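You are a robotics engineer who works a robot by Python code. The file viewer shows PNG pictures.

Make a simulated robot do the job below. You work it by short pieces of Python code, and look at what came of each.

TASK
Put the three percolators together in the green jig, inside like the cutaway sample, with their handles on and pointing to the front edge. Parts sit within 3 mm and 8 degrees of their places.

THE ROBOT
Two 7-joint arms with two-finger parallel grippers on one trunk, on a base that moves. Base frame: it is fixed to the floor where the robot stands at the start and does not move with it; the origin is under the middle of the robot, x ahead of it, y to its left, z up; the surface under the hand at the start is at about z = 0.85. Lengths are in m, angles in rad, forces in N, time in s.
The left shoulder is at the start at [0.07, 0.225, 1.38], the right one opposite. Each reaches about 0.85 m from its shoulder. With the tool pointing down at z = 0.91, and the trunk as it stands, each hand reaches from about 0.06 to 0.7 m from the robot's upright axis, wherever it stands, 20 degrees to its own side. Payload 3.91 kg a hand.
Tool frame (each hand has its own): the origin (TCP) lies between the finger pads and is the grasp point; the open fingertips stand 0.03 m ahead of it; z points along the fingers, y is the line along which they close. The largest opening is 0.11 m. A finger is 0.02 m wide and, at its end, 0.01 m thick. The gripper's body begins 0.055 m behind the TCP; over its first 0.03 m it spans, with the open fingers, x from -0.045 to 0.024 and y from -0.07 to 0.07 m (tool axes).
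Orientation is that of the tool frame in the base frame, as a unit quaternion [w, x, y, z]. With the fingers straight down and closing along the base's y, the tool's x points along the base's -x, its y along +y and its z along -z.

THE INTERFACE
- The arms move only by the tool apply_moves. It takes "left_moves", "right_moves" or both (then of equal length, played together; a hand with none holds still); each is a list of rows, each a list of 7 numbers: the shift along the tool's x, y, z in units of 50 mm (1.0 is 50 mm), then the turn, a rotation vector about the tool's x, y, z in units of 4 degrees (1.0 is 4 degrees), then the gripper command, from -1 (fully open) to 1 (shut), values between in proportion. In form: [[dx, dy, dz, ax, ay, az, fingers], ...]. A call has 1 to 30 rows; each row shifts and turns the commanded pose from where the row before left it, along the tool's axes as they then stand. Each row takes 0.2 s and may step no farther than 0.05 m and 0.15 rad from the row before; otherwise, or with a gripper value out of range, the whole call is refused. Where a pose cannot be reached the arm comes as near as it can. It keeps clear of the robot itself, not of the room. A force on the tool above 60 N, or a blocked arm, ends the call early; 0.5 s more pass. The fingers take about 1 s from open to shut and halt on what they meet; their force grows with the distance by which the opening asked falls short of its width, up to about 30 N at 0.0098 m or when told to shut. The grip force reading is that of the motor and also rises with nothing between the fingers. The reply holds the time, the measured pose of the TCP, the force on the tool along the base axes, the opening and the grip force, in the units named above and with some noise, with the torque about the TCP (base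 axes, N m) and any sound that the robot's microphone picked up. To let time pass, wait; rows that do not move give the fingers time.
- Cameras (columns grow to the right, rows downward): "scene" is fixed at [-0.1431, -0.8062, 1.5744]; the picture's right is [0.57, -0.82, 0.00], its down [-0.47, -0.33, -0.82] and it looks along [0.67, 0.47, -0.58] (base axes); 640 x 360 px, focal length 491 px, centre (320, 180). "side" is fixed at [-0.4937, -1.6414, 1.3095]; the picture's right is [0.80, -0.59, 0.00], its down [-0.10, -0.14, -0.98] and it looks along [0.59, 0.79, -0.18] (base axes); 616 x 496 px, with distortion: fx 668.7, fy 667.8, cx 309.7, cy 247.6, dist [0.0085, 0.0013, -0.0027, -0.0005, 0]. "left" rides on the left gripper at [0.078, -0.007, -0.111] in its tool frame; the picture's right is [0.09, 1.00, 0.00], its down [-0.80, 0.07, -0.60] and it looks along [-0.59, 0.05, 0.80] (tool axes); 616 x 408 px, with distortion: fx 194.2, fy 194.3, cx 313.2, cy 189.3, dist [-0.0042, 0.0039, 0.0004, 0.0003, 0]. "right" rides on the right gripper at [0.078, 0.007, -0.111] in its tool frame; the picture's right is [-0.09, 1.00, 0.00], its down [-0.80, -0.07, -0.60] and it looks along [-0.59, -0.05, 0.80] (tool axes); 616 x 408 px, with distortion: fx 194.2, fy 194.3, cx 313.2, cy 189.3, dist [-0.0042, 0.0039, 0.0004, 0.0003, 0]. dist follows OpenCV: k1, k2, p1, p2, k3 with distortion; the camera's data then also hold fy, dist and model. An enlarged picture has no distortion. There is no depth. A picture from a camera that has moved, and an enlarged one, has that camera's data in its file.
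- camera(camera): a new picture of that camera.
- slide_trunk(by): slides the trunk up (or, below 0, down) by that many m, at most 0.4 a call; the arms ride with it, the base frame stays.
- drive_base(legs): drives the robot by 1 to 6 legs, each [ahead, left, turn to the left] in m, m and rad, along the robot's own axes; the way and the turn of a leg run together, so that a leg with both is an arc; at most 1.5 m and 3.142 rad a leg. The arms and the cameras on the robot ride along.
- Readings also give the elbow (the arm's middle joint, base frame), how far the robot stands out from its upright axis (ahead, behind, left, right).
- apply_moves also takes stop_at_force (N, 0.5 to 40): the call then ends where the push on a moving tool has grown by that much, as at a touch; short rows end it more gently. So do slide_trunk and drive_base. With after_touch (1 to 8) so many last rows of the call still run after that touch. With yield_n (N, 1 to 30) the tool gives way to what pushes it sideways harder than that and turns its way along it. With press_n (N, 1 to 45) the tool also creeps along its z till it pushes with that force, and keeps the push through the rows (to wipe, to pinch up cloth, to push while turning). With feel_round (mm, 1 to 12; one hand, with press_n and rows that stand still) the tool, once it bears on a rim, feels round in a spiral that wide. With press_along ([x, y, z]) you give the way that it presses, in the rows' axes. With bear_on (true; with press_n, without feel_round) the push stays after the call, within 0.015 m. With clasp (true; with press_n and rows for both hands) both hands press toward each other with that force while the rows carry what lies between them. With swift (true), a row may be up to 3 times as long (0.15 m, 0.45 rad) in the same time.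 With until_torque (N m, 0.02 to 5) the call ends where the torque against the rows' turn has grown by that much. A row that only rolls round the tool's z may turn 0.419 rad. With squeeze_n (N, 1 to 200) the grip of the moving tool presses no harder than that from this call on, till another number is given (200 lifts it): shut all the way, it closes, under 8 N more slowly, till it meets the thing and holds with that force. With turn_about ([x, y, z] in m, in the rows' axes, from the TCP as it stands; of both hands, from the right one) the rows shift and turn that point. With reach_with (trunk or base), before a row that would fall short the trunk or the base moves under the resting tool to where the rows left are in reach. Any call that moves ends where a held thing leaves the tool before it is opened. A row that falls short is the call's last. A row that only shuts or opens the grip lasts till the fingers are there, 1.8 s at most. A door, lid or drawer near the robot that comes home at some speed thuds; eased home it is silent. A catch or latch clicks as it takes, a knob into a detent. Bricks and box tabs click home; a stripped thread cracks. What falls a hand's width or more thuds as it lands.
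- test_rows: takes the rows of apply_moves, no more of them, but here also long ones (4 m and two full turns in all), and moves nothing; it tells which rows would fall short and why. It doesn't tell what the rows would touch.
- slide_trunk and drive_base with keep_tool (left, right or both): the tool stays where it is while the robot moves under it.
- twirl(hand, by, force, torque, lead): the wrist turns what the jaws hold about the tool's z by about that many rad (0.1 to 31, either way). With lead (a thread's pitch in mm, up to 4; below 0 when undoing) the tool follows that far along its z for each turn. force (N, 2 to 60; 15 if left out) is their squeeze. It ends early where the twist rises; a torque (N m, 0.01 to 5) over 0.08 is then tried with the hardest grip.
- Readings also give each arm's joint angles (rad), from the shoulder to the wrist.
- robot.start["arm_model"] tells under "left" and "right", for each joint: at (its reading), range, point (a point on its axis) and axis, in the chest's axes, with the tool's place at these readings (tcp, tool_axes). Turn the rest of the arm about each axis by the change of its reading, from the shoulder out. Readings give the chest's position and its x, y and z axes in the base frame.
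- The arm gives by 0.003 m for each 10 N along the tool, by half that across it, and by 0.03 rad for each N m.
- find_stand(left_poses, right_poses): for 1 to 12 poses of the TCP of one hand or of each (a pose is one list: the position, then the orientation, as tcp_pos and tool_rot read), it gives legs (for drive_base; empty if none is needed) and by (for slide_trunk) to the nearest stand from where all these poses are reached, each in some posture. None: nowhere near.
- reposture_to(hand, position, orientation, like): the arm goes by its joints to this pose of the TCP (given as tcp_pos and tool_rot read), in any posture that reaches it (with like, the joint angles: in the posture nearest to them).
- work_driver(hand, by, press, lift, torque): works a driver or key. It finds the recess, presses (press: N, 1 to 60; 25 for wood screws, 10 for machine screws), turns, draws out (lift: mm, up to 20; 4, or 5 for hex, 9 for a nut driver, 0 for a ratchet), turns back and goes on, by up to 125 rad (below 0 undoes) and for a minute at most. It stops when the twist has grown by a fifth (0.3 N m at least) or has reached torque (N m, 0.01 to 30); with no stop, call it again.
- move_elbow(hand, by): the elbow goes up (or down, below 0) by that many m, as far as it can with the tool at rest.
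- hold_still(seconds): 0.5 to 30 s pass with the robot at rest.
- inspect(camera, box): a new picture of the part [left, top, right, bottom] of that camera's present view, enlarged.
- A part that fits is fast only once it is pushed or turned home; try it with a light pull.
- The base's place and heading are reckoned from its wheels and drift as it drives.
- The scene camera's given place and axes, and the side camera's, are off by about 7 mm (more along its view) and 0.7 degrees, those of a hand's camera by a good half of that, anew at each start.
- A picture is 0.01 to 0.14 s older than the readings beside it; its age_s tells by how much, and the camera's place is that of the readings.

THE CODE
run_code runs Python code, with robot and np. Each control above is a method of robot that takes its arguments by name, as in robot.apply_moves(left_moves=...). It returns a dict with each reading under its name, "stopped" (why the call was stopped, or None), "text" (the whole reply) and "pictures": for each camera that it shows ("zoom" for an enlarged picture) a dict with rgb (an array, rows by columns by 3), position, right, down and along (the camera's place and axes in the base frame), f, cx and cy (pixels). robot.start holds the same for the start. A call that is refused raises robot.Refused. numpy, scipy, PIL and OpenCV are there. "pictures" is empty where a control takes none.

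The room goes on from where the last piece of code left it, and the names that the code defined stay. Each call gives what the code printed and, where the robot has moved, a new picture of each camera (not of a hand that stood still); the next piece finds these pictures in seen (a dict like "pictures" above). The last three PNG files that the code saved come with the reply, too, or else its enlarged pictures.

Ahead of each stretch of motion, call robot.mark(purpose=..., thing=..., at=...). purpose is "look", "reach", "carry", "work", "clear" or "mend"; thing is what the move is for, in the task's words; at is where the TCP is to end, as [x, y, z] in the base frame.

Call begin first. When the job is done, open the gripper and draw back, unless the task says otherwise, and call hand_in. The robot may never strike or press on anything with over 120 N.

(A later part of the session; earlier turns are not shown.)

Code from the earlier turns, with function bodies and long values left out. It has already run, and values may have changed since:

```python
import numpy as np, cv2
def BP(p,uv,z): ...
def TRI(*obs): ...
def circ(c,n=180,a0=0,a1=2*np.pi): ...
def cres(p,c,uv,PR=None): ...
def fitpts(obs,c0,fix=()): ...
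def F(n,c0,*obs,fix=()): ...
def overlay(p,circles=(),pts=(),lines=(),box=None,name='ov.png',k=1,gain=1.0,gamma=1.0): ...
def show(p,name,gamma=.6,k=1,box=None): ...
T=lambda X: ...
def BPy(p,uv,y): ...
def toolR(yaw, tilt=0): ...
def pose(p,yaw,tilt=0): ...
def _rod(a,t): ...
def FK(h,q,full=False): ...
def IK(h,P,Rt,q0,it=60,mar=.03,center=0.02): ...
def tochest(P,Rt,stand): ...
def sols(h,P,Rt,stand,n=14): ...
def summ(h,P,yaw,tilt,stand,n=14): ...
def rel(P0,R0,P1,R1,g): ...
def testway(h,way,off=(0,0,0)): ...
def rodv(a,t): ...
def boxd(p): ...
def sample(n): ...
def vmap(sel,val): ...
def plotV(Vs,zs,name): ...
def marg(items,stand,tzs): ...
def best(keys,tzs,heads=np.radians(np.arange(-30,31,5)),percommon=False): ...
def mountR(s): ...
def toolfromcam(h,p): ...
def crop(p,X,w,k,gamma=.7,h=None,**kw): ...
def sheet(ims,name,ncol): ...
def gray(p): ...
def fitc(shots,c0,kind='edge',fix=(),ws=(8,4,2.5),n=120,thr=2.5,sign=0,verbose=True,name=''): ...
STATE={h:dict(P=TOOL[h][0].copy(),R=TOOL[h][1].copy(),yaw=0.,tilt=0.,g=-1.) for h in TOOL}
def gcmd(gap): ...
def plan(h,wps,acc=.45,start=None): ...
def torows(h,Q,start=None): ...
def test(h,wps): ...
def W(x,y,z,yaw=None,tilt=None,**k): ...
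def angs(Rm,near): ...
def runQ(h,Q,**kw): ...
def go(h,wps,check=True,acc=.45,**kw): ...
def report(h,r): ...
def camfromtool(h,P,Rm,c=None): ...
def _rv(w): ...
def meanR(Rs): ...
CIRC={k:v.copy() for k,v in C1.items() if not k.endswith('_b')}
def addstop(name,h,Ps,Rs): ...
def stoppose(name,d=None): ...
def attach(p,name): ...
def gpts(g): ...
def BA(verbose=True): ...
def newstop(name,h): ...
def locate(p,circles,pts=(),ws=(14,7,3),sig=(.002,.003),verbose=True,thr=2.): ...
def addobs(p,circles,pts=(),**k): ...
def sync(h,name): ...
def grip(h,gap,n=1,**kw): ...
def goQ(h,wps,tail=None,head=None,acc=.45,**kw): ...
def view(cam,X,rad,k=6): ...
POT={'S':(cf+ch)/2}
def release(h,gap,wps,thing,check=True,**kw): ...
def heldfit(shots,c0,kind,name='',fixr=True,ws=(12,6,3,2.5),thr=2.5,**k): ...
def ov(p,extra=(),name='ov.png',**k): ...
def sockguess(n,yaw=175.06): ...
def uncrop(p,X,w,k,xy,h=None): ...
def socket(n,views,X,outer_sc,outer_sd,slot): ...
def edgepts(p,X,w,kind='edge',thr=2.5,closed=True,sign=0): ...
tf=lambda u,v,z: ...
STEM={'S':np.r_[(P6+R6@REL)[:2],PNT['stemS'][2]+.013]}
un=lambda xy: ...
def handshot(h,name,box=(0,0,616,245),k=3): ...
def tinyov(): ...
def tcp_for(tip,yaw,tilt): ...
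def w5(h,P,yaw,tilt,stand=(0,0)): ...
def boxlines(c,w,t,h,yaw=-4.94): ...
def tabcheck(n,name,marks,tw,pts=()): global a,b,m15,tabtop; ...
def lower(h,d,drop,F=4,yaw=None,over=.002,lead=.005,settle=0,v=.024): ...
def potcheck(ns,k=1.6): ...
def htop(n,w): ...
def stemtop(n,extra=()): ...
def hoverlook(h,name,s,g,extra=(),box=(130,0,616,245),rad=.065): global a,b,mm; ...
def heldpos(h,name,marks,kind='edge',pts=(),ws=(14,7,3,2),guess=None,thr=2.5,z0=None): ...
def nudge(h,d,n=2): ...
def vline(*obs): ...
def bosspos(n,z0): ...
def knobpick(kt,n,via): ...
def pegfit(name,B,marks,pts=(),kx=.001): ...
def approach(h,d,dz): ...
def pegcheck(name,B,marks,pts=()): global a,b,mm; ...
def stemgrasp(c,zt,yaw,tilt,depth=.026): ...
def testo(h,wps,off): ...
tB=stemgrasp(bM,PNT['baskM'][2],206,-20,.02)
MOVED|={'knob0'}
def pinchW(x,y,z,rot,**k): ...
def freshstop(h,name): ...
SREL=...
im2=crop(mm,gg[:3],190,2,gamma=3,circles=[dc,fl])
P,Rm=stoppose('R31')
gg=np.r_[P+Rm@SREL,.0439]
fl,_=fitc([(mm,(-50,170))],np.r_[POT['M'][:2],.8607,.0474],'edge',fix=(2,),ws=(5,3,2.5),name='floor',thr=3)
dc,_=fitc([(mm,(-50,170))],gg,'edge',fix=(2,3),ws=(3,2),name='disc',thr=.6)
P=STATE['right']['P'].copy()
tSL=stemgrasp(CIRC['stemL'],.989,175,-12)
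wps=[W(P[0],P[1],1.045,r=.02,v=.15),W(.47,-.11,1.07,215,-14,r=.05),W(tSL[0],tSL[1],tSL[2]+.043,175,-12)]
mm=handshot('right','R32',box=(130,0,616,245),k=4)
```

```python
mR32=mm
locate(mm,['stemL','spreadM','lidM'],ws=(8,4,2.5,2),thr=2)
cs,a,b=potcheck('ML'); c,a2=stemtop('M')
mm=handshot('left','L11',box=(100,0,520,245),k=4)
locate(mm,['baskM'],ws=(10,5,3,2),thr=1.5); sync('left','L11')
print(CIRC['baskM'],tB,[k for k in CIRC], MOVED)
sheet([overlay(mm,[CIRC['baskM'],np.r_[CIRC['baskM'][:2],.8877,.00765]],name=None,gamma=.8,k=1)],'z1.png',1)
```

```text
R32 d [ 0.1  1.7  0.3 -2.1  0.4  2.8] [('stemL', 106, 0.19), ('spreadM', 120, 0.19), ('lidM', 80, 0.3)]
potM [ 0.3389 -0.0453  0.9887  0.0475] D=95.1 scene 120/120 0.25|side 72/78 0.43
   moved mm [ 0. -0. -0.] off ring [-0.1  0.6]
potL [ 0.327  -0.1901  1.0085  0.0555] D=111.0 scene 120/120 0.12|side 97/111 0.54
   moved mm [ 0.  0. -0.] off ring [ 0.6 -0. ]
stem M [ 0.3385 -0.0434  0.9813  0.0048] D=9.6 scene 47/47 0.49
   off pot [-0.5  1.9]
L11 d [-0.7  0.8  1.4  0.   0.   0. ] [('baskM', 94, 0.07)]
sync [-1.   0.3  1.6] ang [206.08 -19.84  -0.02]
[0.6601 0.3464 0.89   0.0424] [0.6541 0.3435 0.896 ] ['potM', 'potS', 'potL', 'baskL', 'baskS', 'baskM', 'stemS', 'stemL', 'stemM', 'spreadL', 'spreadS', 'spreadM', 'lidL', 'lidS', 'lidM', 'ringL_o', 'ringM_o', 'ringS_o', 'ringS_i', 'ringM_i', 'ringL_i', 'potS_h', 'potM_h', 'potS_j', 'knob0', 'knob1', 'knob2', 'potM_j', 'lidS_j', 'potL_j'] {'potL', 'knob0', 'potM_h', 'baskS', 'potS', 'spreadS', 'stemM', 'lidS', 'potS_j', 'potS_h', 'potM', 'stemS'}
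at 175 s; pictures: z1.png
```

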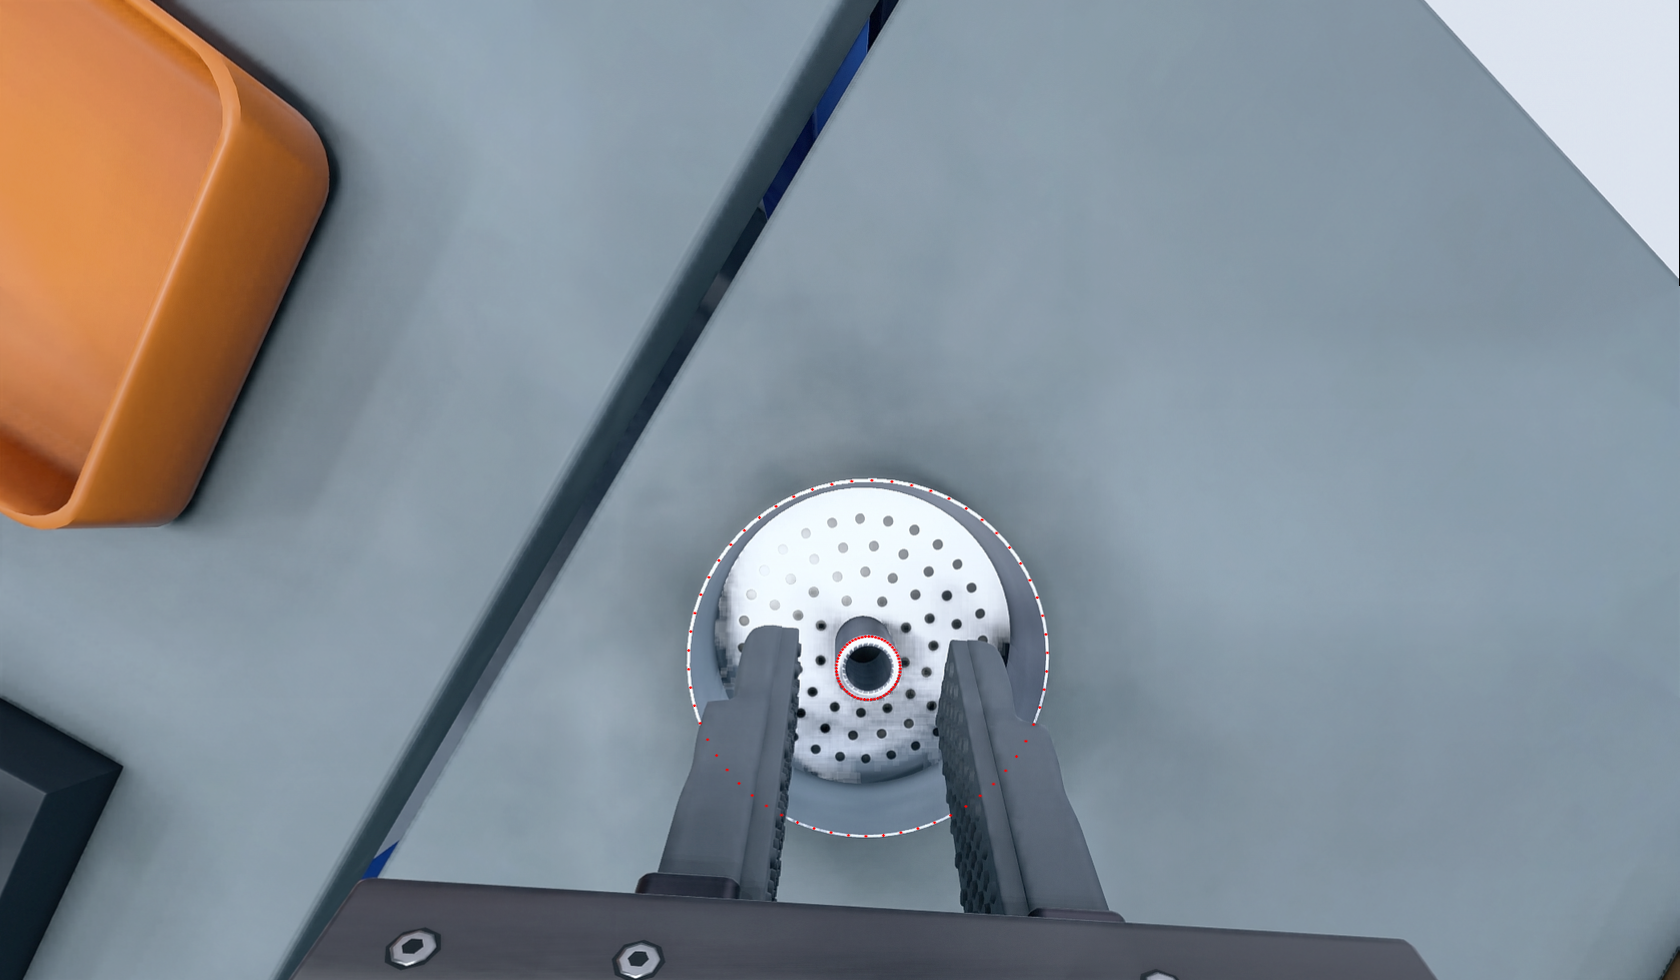

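```python
robot.mark(purpose='reach',thing='medium basket',at=[float(x) for x in tB])
r=goQ('left',[W(*tB,v=.1)],tail='shut')
mm=handshot('left','L12',box=(100,0,520,245),k=4)
P,Rm=stoppose('L12'); print(P)
cb,_=fitc([mm],CIRC['baskM'],'ridge',fix=(3,),ws=(14,7,3,2),name='bask',thr=1.5)
BREL=Rm.T@(cb[:3]-P); print(BREL)
sheet([overlay(mm,[cb,np.r_[cb[:2],cb[2]-.0023,.00765]],name=None,gamma=.8,k=.8)],'z1.png',1)
```

```text
rows 4
t=177.7 left stop: None | at [0.6554 0.3383 0.8961] err mm [ 1.3 -5.2  0.1] read-err [ 1.3 -3.1 -0.5] ang [206.11 -19.66  -0.05] F [1.0, 0.6, -0.2] gap 0.0146 grip 30.2
   q [1.323, 0.794, -2.122, 0.892, -0.606, 0.051, -0.819] elbow [0.3414, 0.2798, 1.3206] chest z 1.3829
[0.6547 0.3412 0.8955]
bask [0.6602 0.3438 0.8905 0.0424] D=84.7 left 85/85 0.14
[0.0041 0.0001 0.0068]
at 178 s; pictures: scene, left, side, z1.png
```

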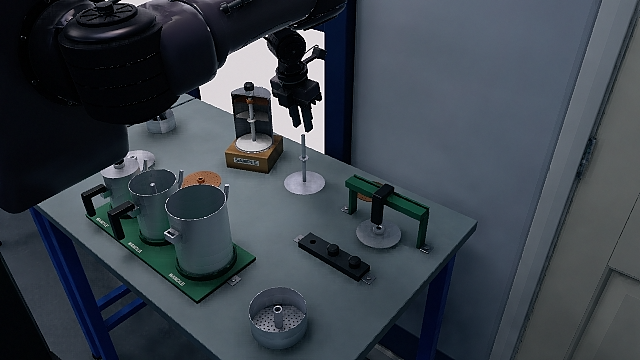

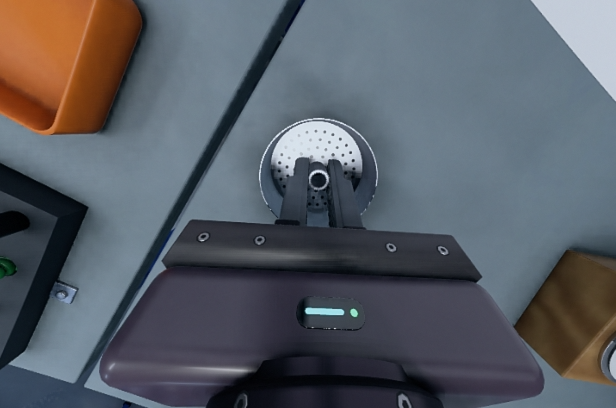

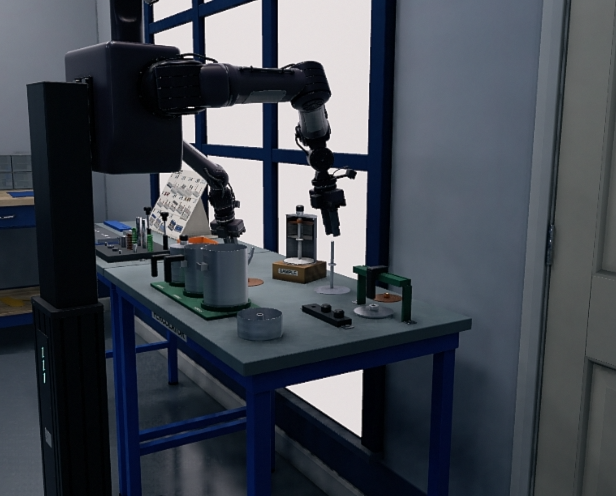

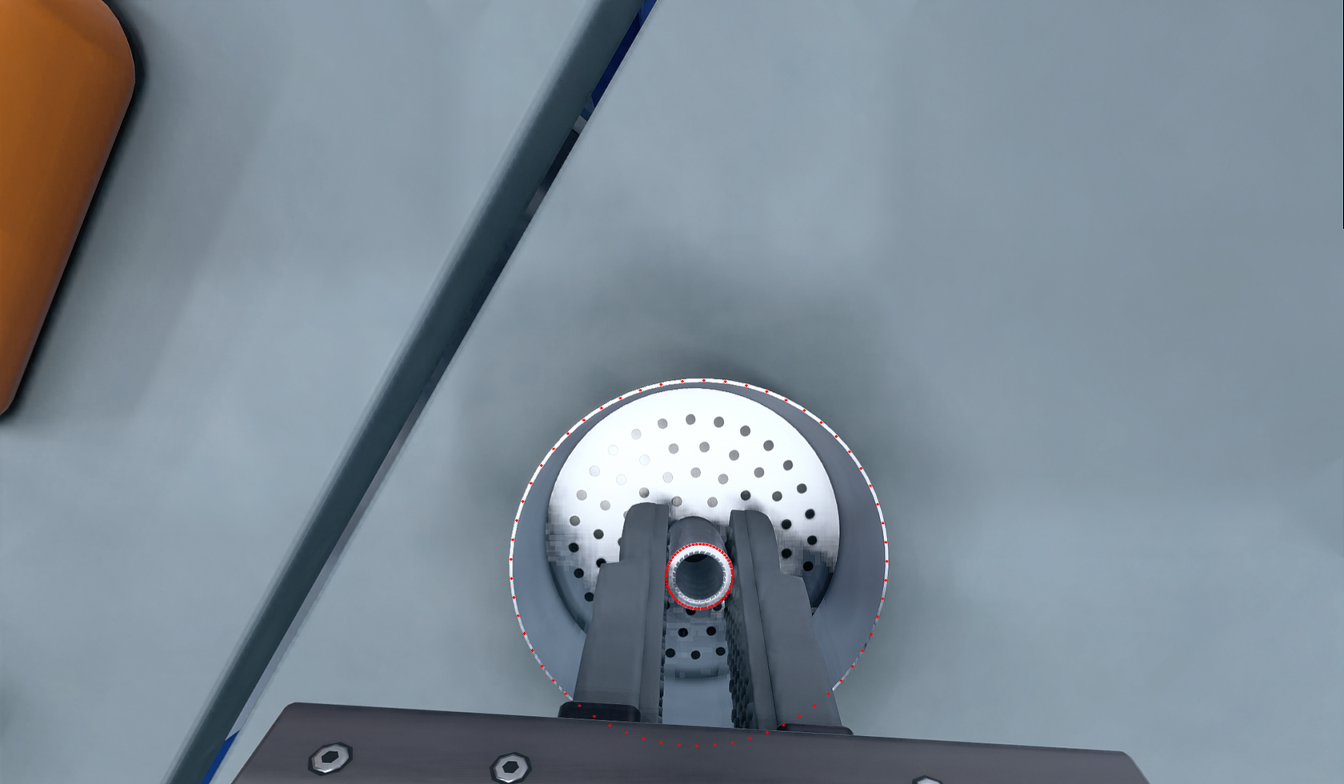

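```python
MOVED.add('baskM')
sM=STEM['M'].copy()
off=toolR(280,-20)@BREL; print(off)
tH=np.r_[sM[:2]-off[:2],1.041-off[2]]; print(tH)
robot.mark(purpose='carry',thing='medium basket',at=[float(tH[0]),float(tH[1]),.972])
P=STATE['left']['P']
wps=[W(P[0]-.005,P[1]-.003,.95,r=.03,v=.15),W(.52,.17,1.075,240,-20,r=.06),W(tH[0]+.015,tH[1]+.015,1.072,278,-20,r=.02),W(*tH,280,-20,v=.1)]
r=go('left',wps)
g=np.r_[sM[:2],1.041,.0424]
hoverlook('left','L13',sM,g,box=(60,0,560,245))
```

```text
[-0.001   0.0061 -0.005 ]
[ 0.3386 -0.0504  1.046 ]
rows 16
t=182.0 left stop: None | at [ 0.3426 -0.0572  1.0491] err mm [ 4.  -6.8  3.1] read-err [ 4.5 -6.1  2.4] ang [280.17 -19.86  -0.22] F [0.4, 0.2, -0.7] gap 0.0146 grip 30.3
   q [1.894, 0.058, -2.136, 2.143, -1.236, 0.19, 2.14] elbow [0.4151, 0.0791, 1.4679] chest z 1.3821
at 182 s; pictures: scene, left, side, ov.png, z1.png
```

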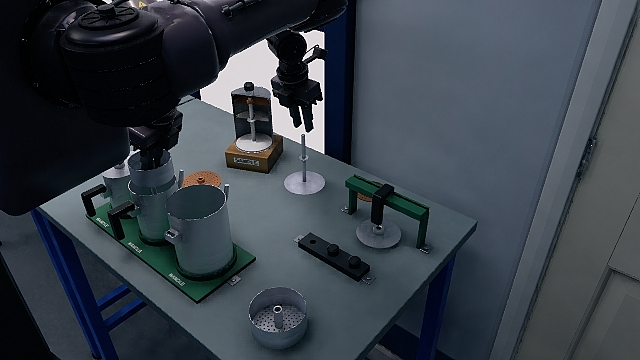

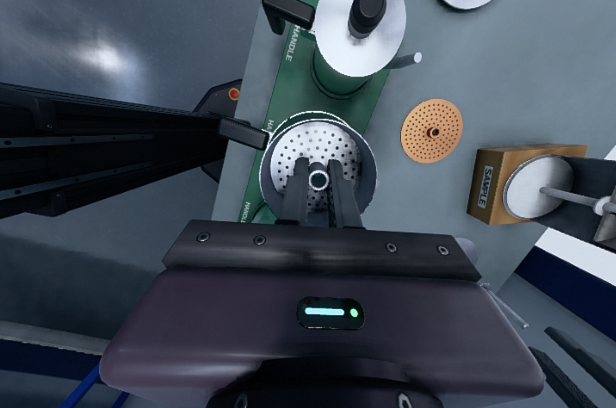

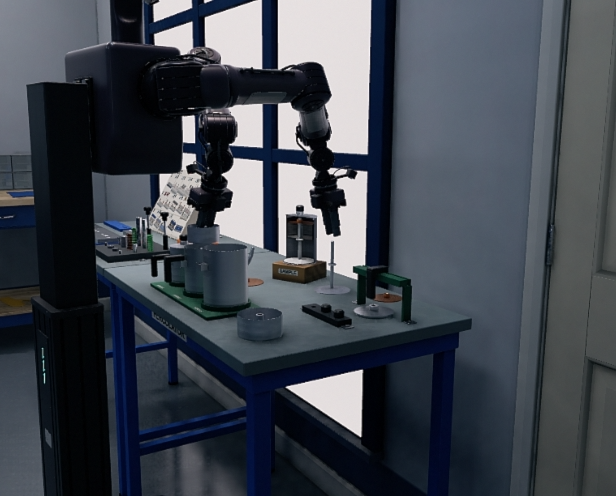

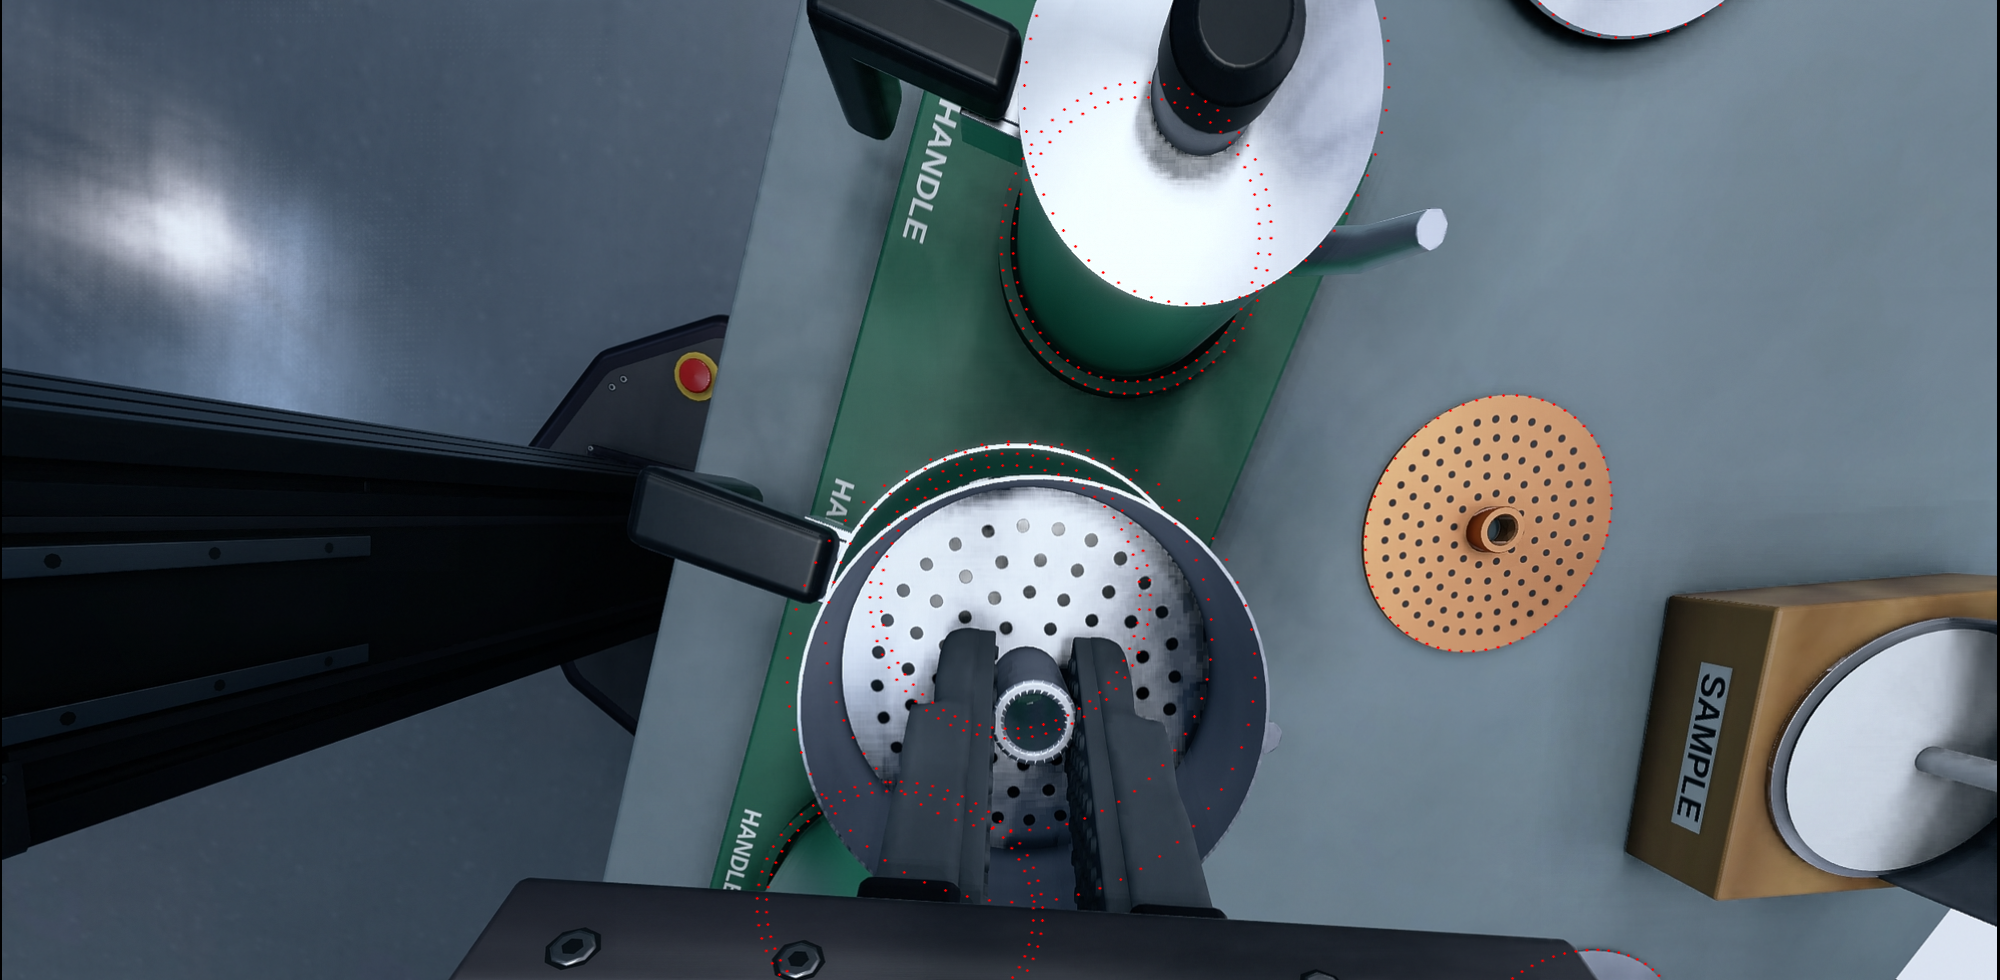

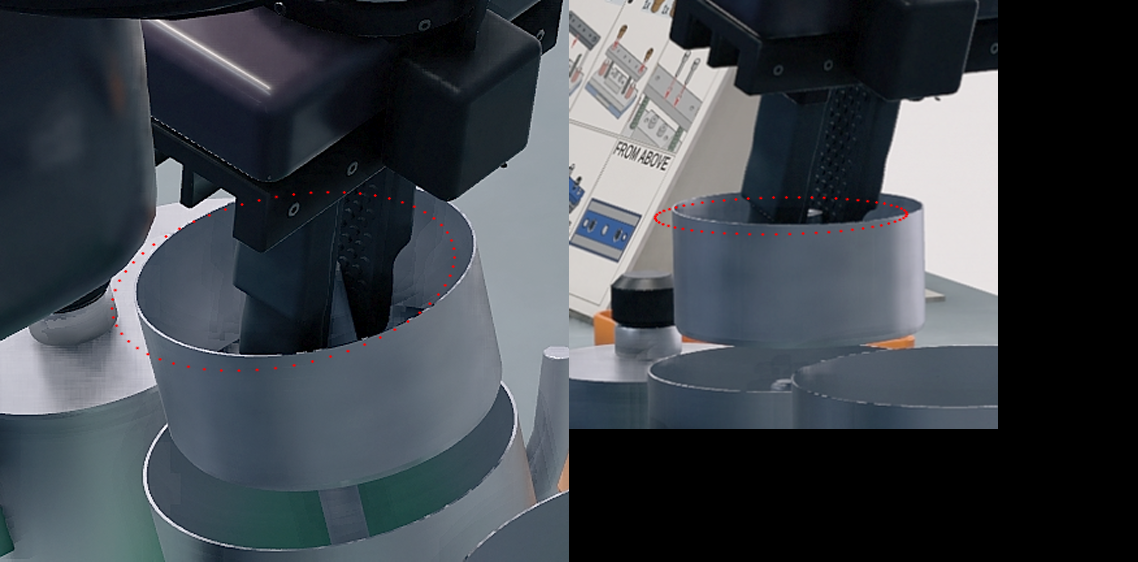

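```python
c_,ch,cf=heldpos('left','L13',[('lidS_j',(180,360)),'spreadL',('potM_j',(60,150))],kind='ridge',guess=BREL,ws=(8,4,2.5,2),thr=1.5)
print('d',(sM[:2]-c_[:2])*1e3,(sM[:2]-ch[:2])*1e3,(sM[:2]-cf[:2])*1e3)
sa=view('scene',np.r_[sM[:2],.97],.025); sb=view('side',sM,.025)
cs=[np.r_[sM[:2],z,.005] for z in (.9825,.97,.96,.95)]
sheet([crop(sa,np.r_[sM[:2],.97],60,6,circles=cs,gamma=.6),crop(sb,sM,60,6,circles=cs[:1],gamma=.6)],'z2.png',2)
```

```text
L13 d [ 1.1  0.7  0.2 -0.1  3.8 -2.4] [('lidS_j', 60, 0.44), ('spreadL', 120, 0.17), ('potM_j', 31, 0.7)]
sync [ 4.7 -3.9  2.7] ang [280.02 -19.92  -0.29]
hand [ 0.3423 -0.0486  1.0434  0.0424] D=84.8 left 75/78 0.30
fixed [ 0.3424 -0.0477  1.0442  0.0424] D=84.8 scene 72/79 0.61|side 39/61 0.58
all [ 0.3424 -0.0486  1.0443  0.0424] D=84.8 left 66/79 0.65|scene 41/77 0.71|side 47/66 0.75
in tool [0.0039 0.0001 0.0061]
d [-4.7628  4.2737] [-4.6544  4.2619] [-4.7209  3.3188]
at 182 s; pictures: z1.png, z2.png
```

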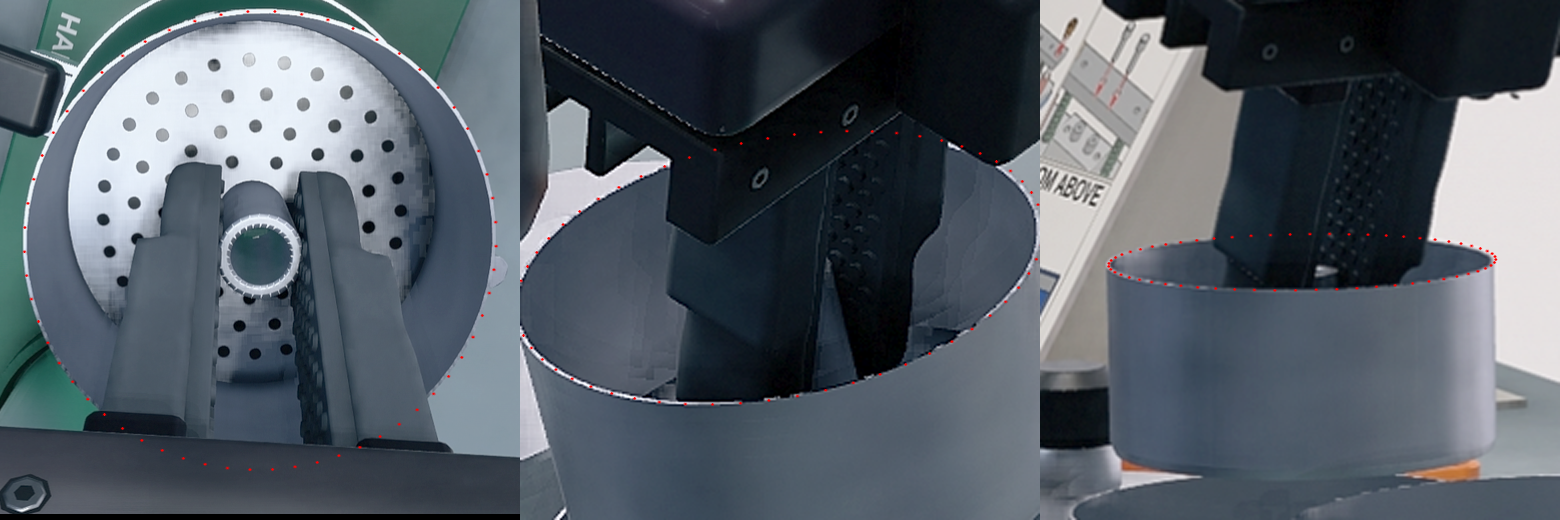

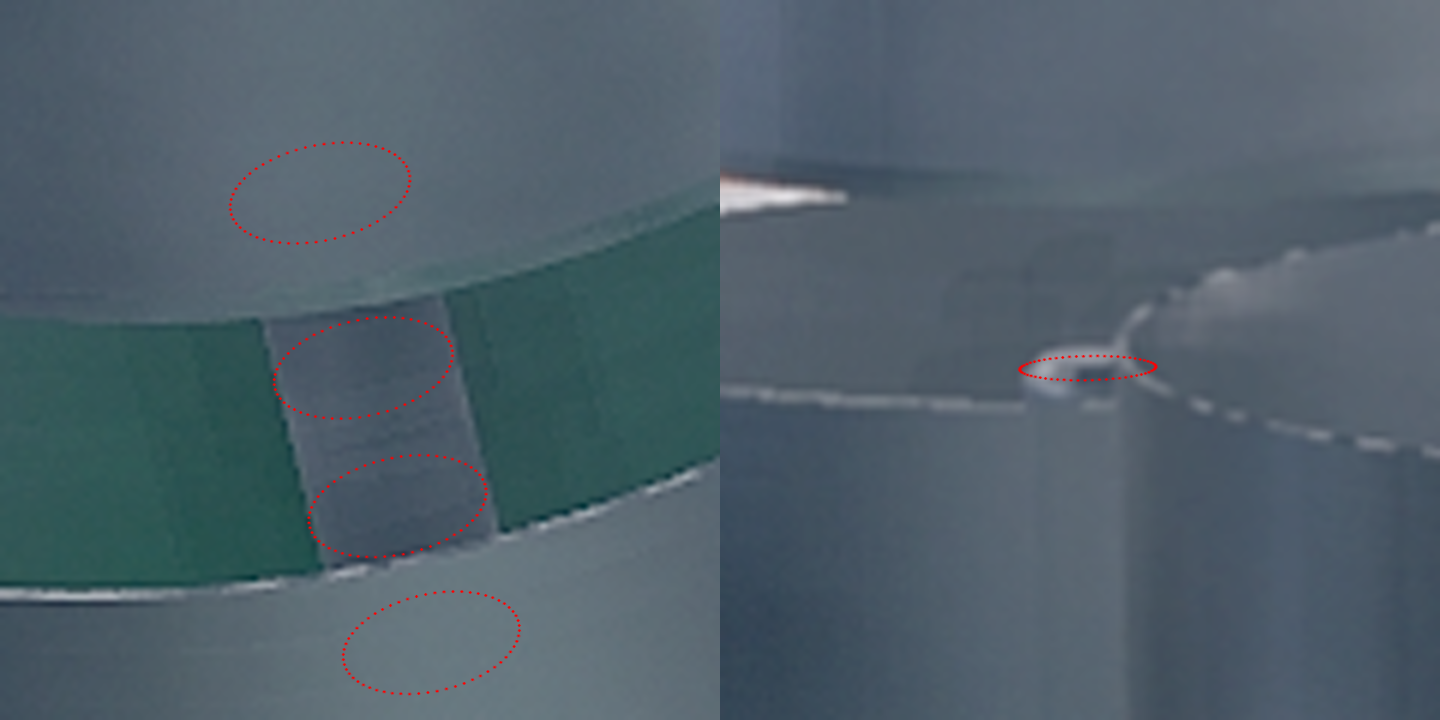

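```python
d=sM[:2]-(c_[:2]*2+cf[:2])/3
r=approach('left',d,.010)
g=np.r_[sM[:2],1.034,.0424]
hoverlook('left','L14',sM,g,box=(60,0,560,245)); tinyov()
c_,ch,cf=heldpos('left','L14',[('lidS_j',(180,360)),'spreadL',('potM_j',(60,150))],kind='ridge',guess=BREL,ws=(8,4,2.5,2),thr=1.5)
print('d',(sM[:2]-c_[:2])*1e3,(sM[:2]-ch[:2])*1e3,(sM[:2]-cf[:2])*1e3)
```

```text
t=183.0 left stop: None | at [ 0.335  -0.0539  1.0374] err mm [-3.6 -3.5 -1.3] read-err [-2.4  0.2 -1.6] ang [280.16 -19.81  -0.23] F [-0.3, 0.0, -0.8] gap 0.0146 grip 30.1
   q [1.868, 0.056, -2.159, 2.154, -1.223, 0.15, 2.155] elbow [0.4202, 0.0779, 1.4604] chest z 1.3821
L14 d [ 1.9  1.5  0.8 -2.7  3.7 -0.8] [('lidS_j', 61, 0.27), ('spreadL', 120, 0.12), ('potM_j', 17, 0.5)]
sync [-1.8  1.6 -0.9] ang [280.11 -19.8   -0.31]
hand [ 0.3357 -0.043   1.0325  0.0424] D=84.8 left 81/81 0.43
fixed [ 0.3357 -0.0429  1.0332  0.0424] D=84.8 scene 71/82 0.67|side 37/57 0.73
all [ 0.3358 -0.0431  1.0331  0.0424] D=84.8 left 70/81 0.63|scene 58/83 0.56|side 37/58 0.72
in tool [0.0039 0.0001 0.0063]
d [ 1.8576 -1.29  ] [ 1.917  -1.3094] [ 1.9533 -1.4051]
at 183 s; pictures: scene, left, side, ov.png, t.png, z1.png
```

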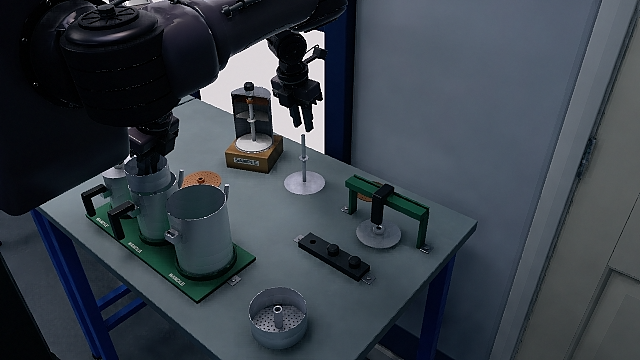

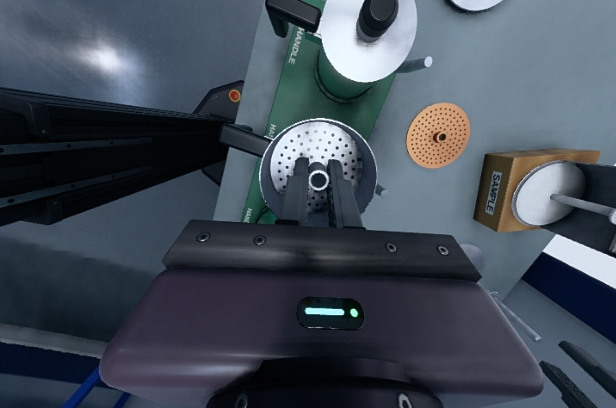

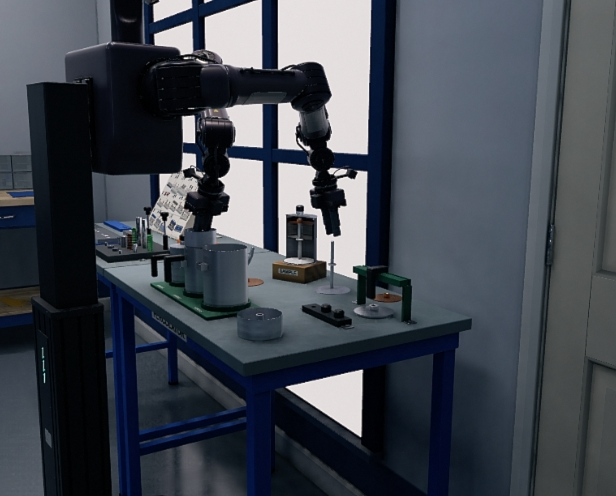

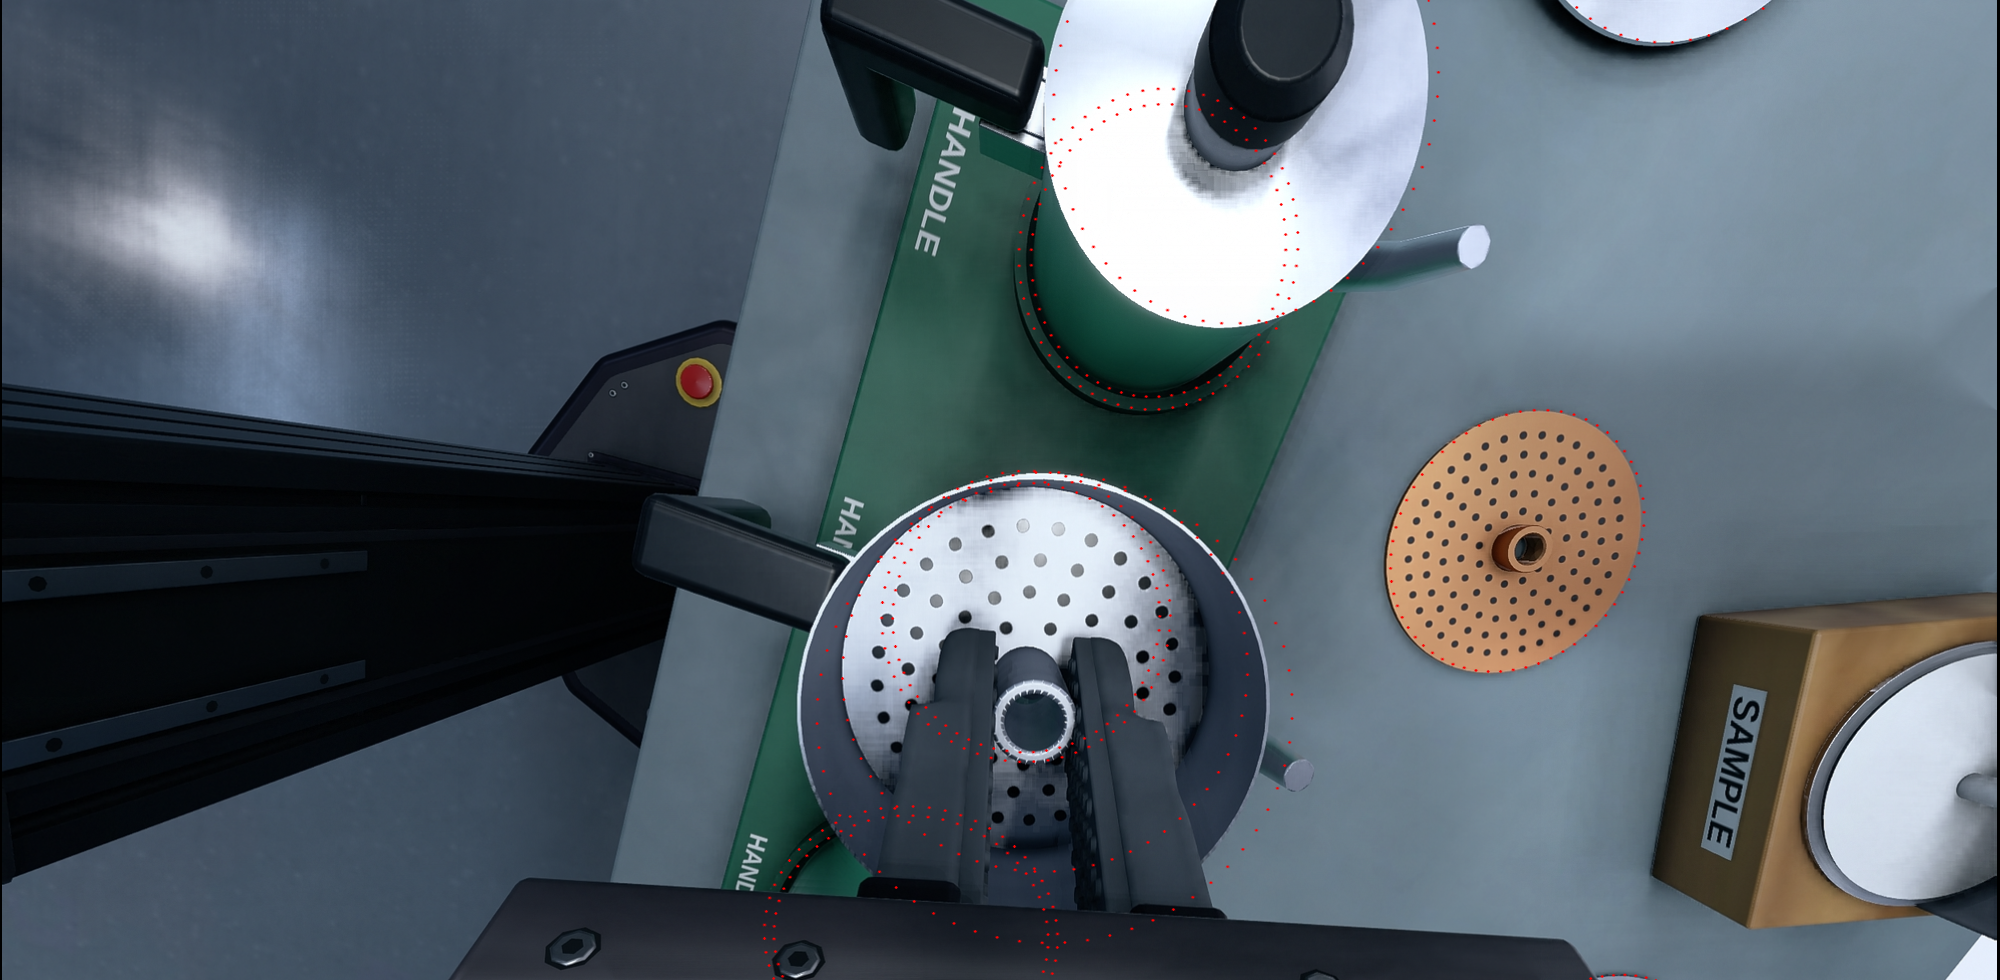

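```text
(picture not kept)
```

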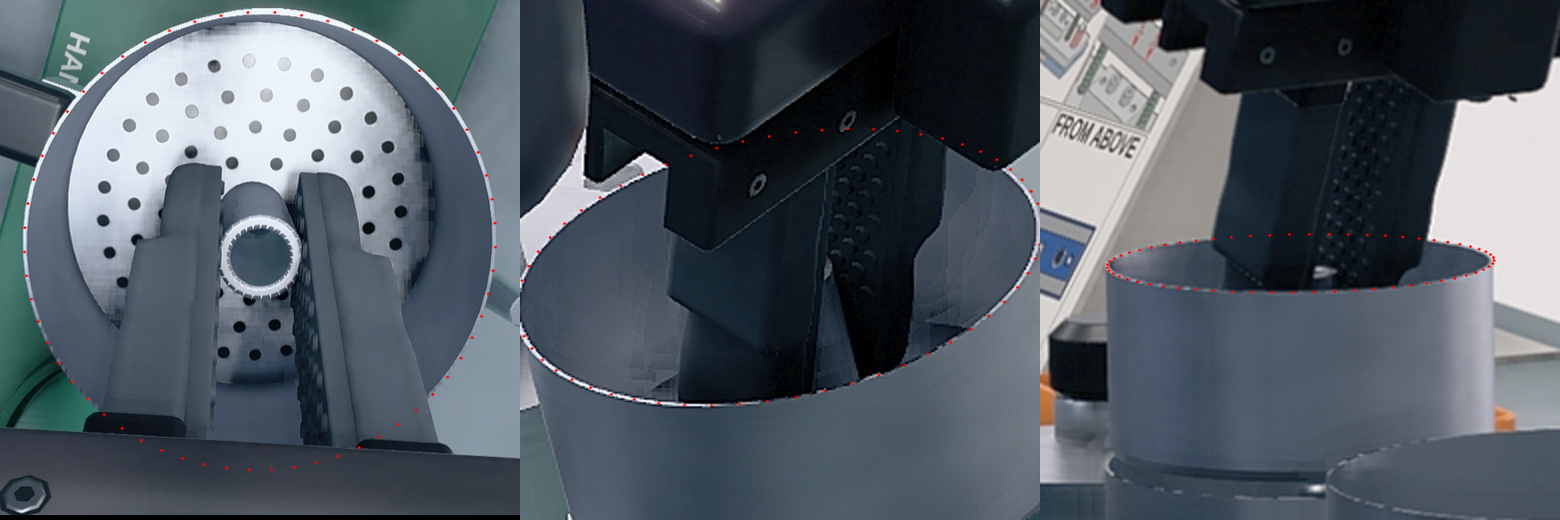

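```python
d=(sM[:2]-c_[:2])*.85
r=lower('left',d,c_[2]-.966,F=3,over=.003,lead=.0005,settle=1)
g=np.r_[sM[:2],.966,.0424]
hoverlook('left','L15',sM,g,box=(60,0,560,245)); tinyov(); tinyov()
locate(mm,[('lidS_j',(200,340)),'spreadL',('potM_j',(0,200))],ws=(8,4,2.5,2),thr=1.5); sync('left','L15'); P,Rm=stoppose('L15'); print(P+Rm@BREL)
```

```text
shift mm [ 1.6 -1.1  0. ] drop 67.1 rows 17
t=187.1 left stop: stopped in row 17 (left hand): the force on the tool changed by as much as was asked; the commanded pose now lies on the row's line, as far along as the tool got | at [ 0.3395 -0.0529  0.9696] err mm [ 1.2 -3.   1.9] read-err [ 0.1 -2.1  2.7] ang [280.11 -19.83  -0.27] F [1.1, -0.4, -1.3] gap 0.0146 grip 29.9
   q [1.71, -0.019, -2.295, 2.004, -1.145, 0.023, 2.108] elbow [0.4248, 0.0608, 1.4123] chest z 1.3828
    ["stopped in row 17 (left hand): the force on the tool changed by as much as was asked; the commanded pose now lies on the row's line, as far along as the tool got"]
L15 d [ 0.2  0.8  1.5  0.1  3.4 -0.7] [('lidS_j', 40, 0.84), ('spreadL', 120, 0.29), ('potM_j', 67, 0.41)]
sync [-1.   3.   1.6] ang [280.02 -19.94  -0.32]
[ 0.3374 -0.0438  0.9662]
at 187 s; pictures: scene, left, side, ov.png, z1.png, t.png
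```

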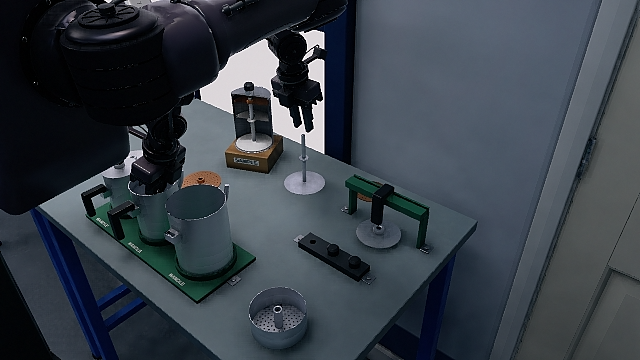

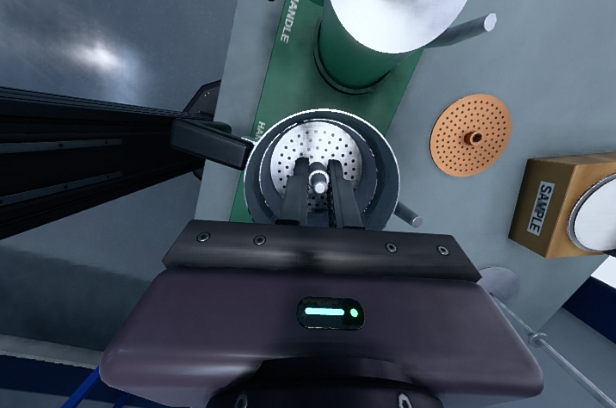

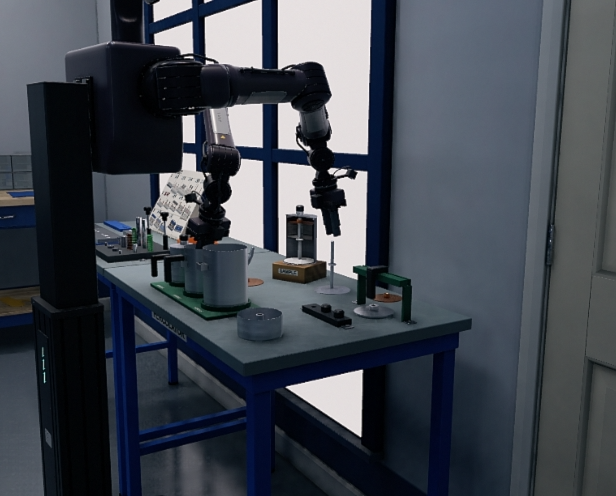

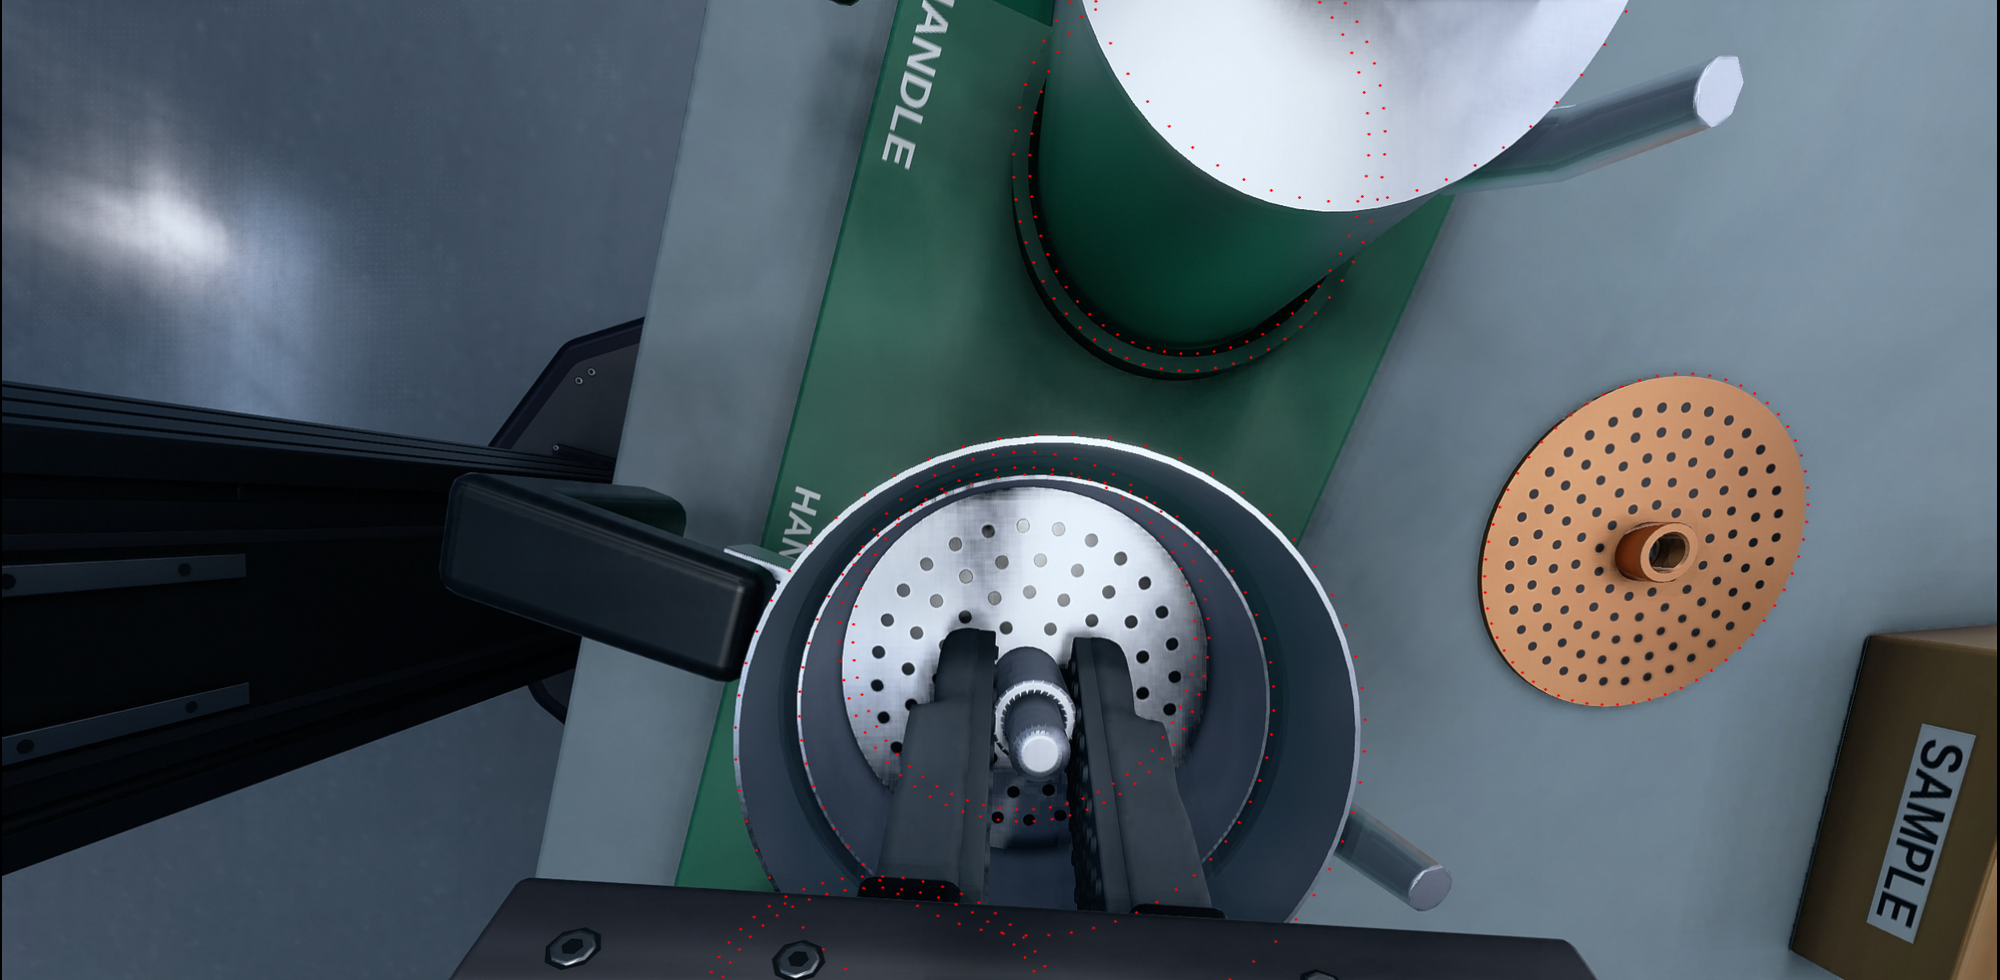

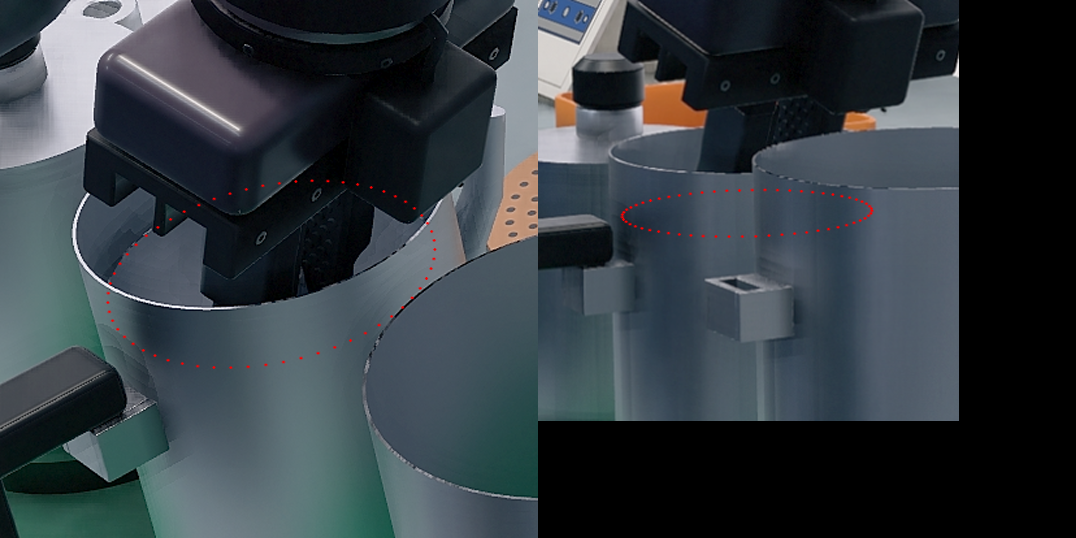

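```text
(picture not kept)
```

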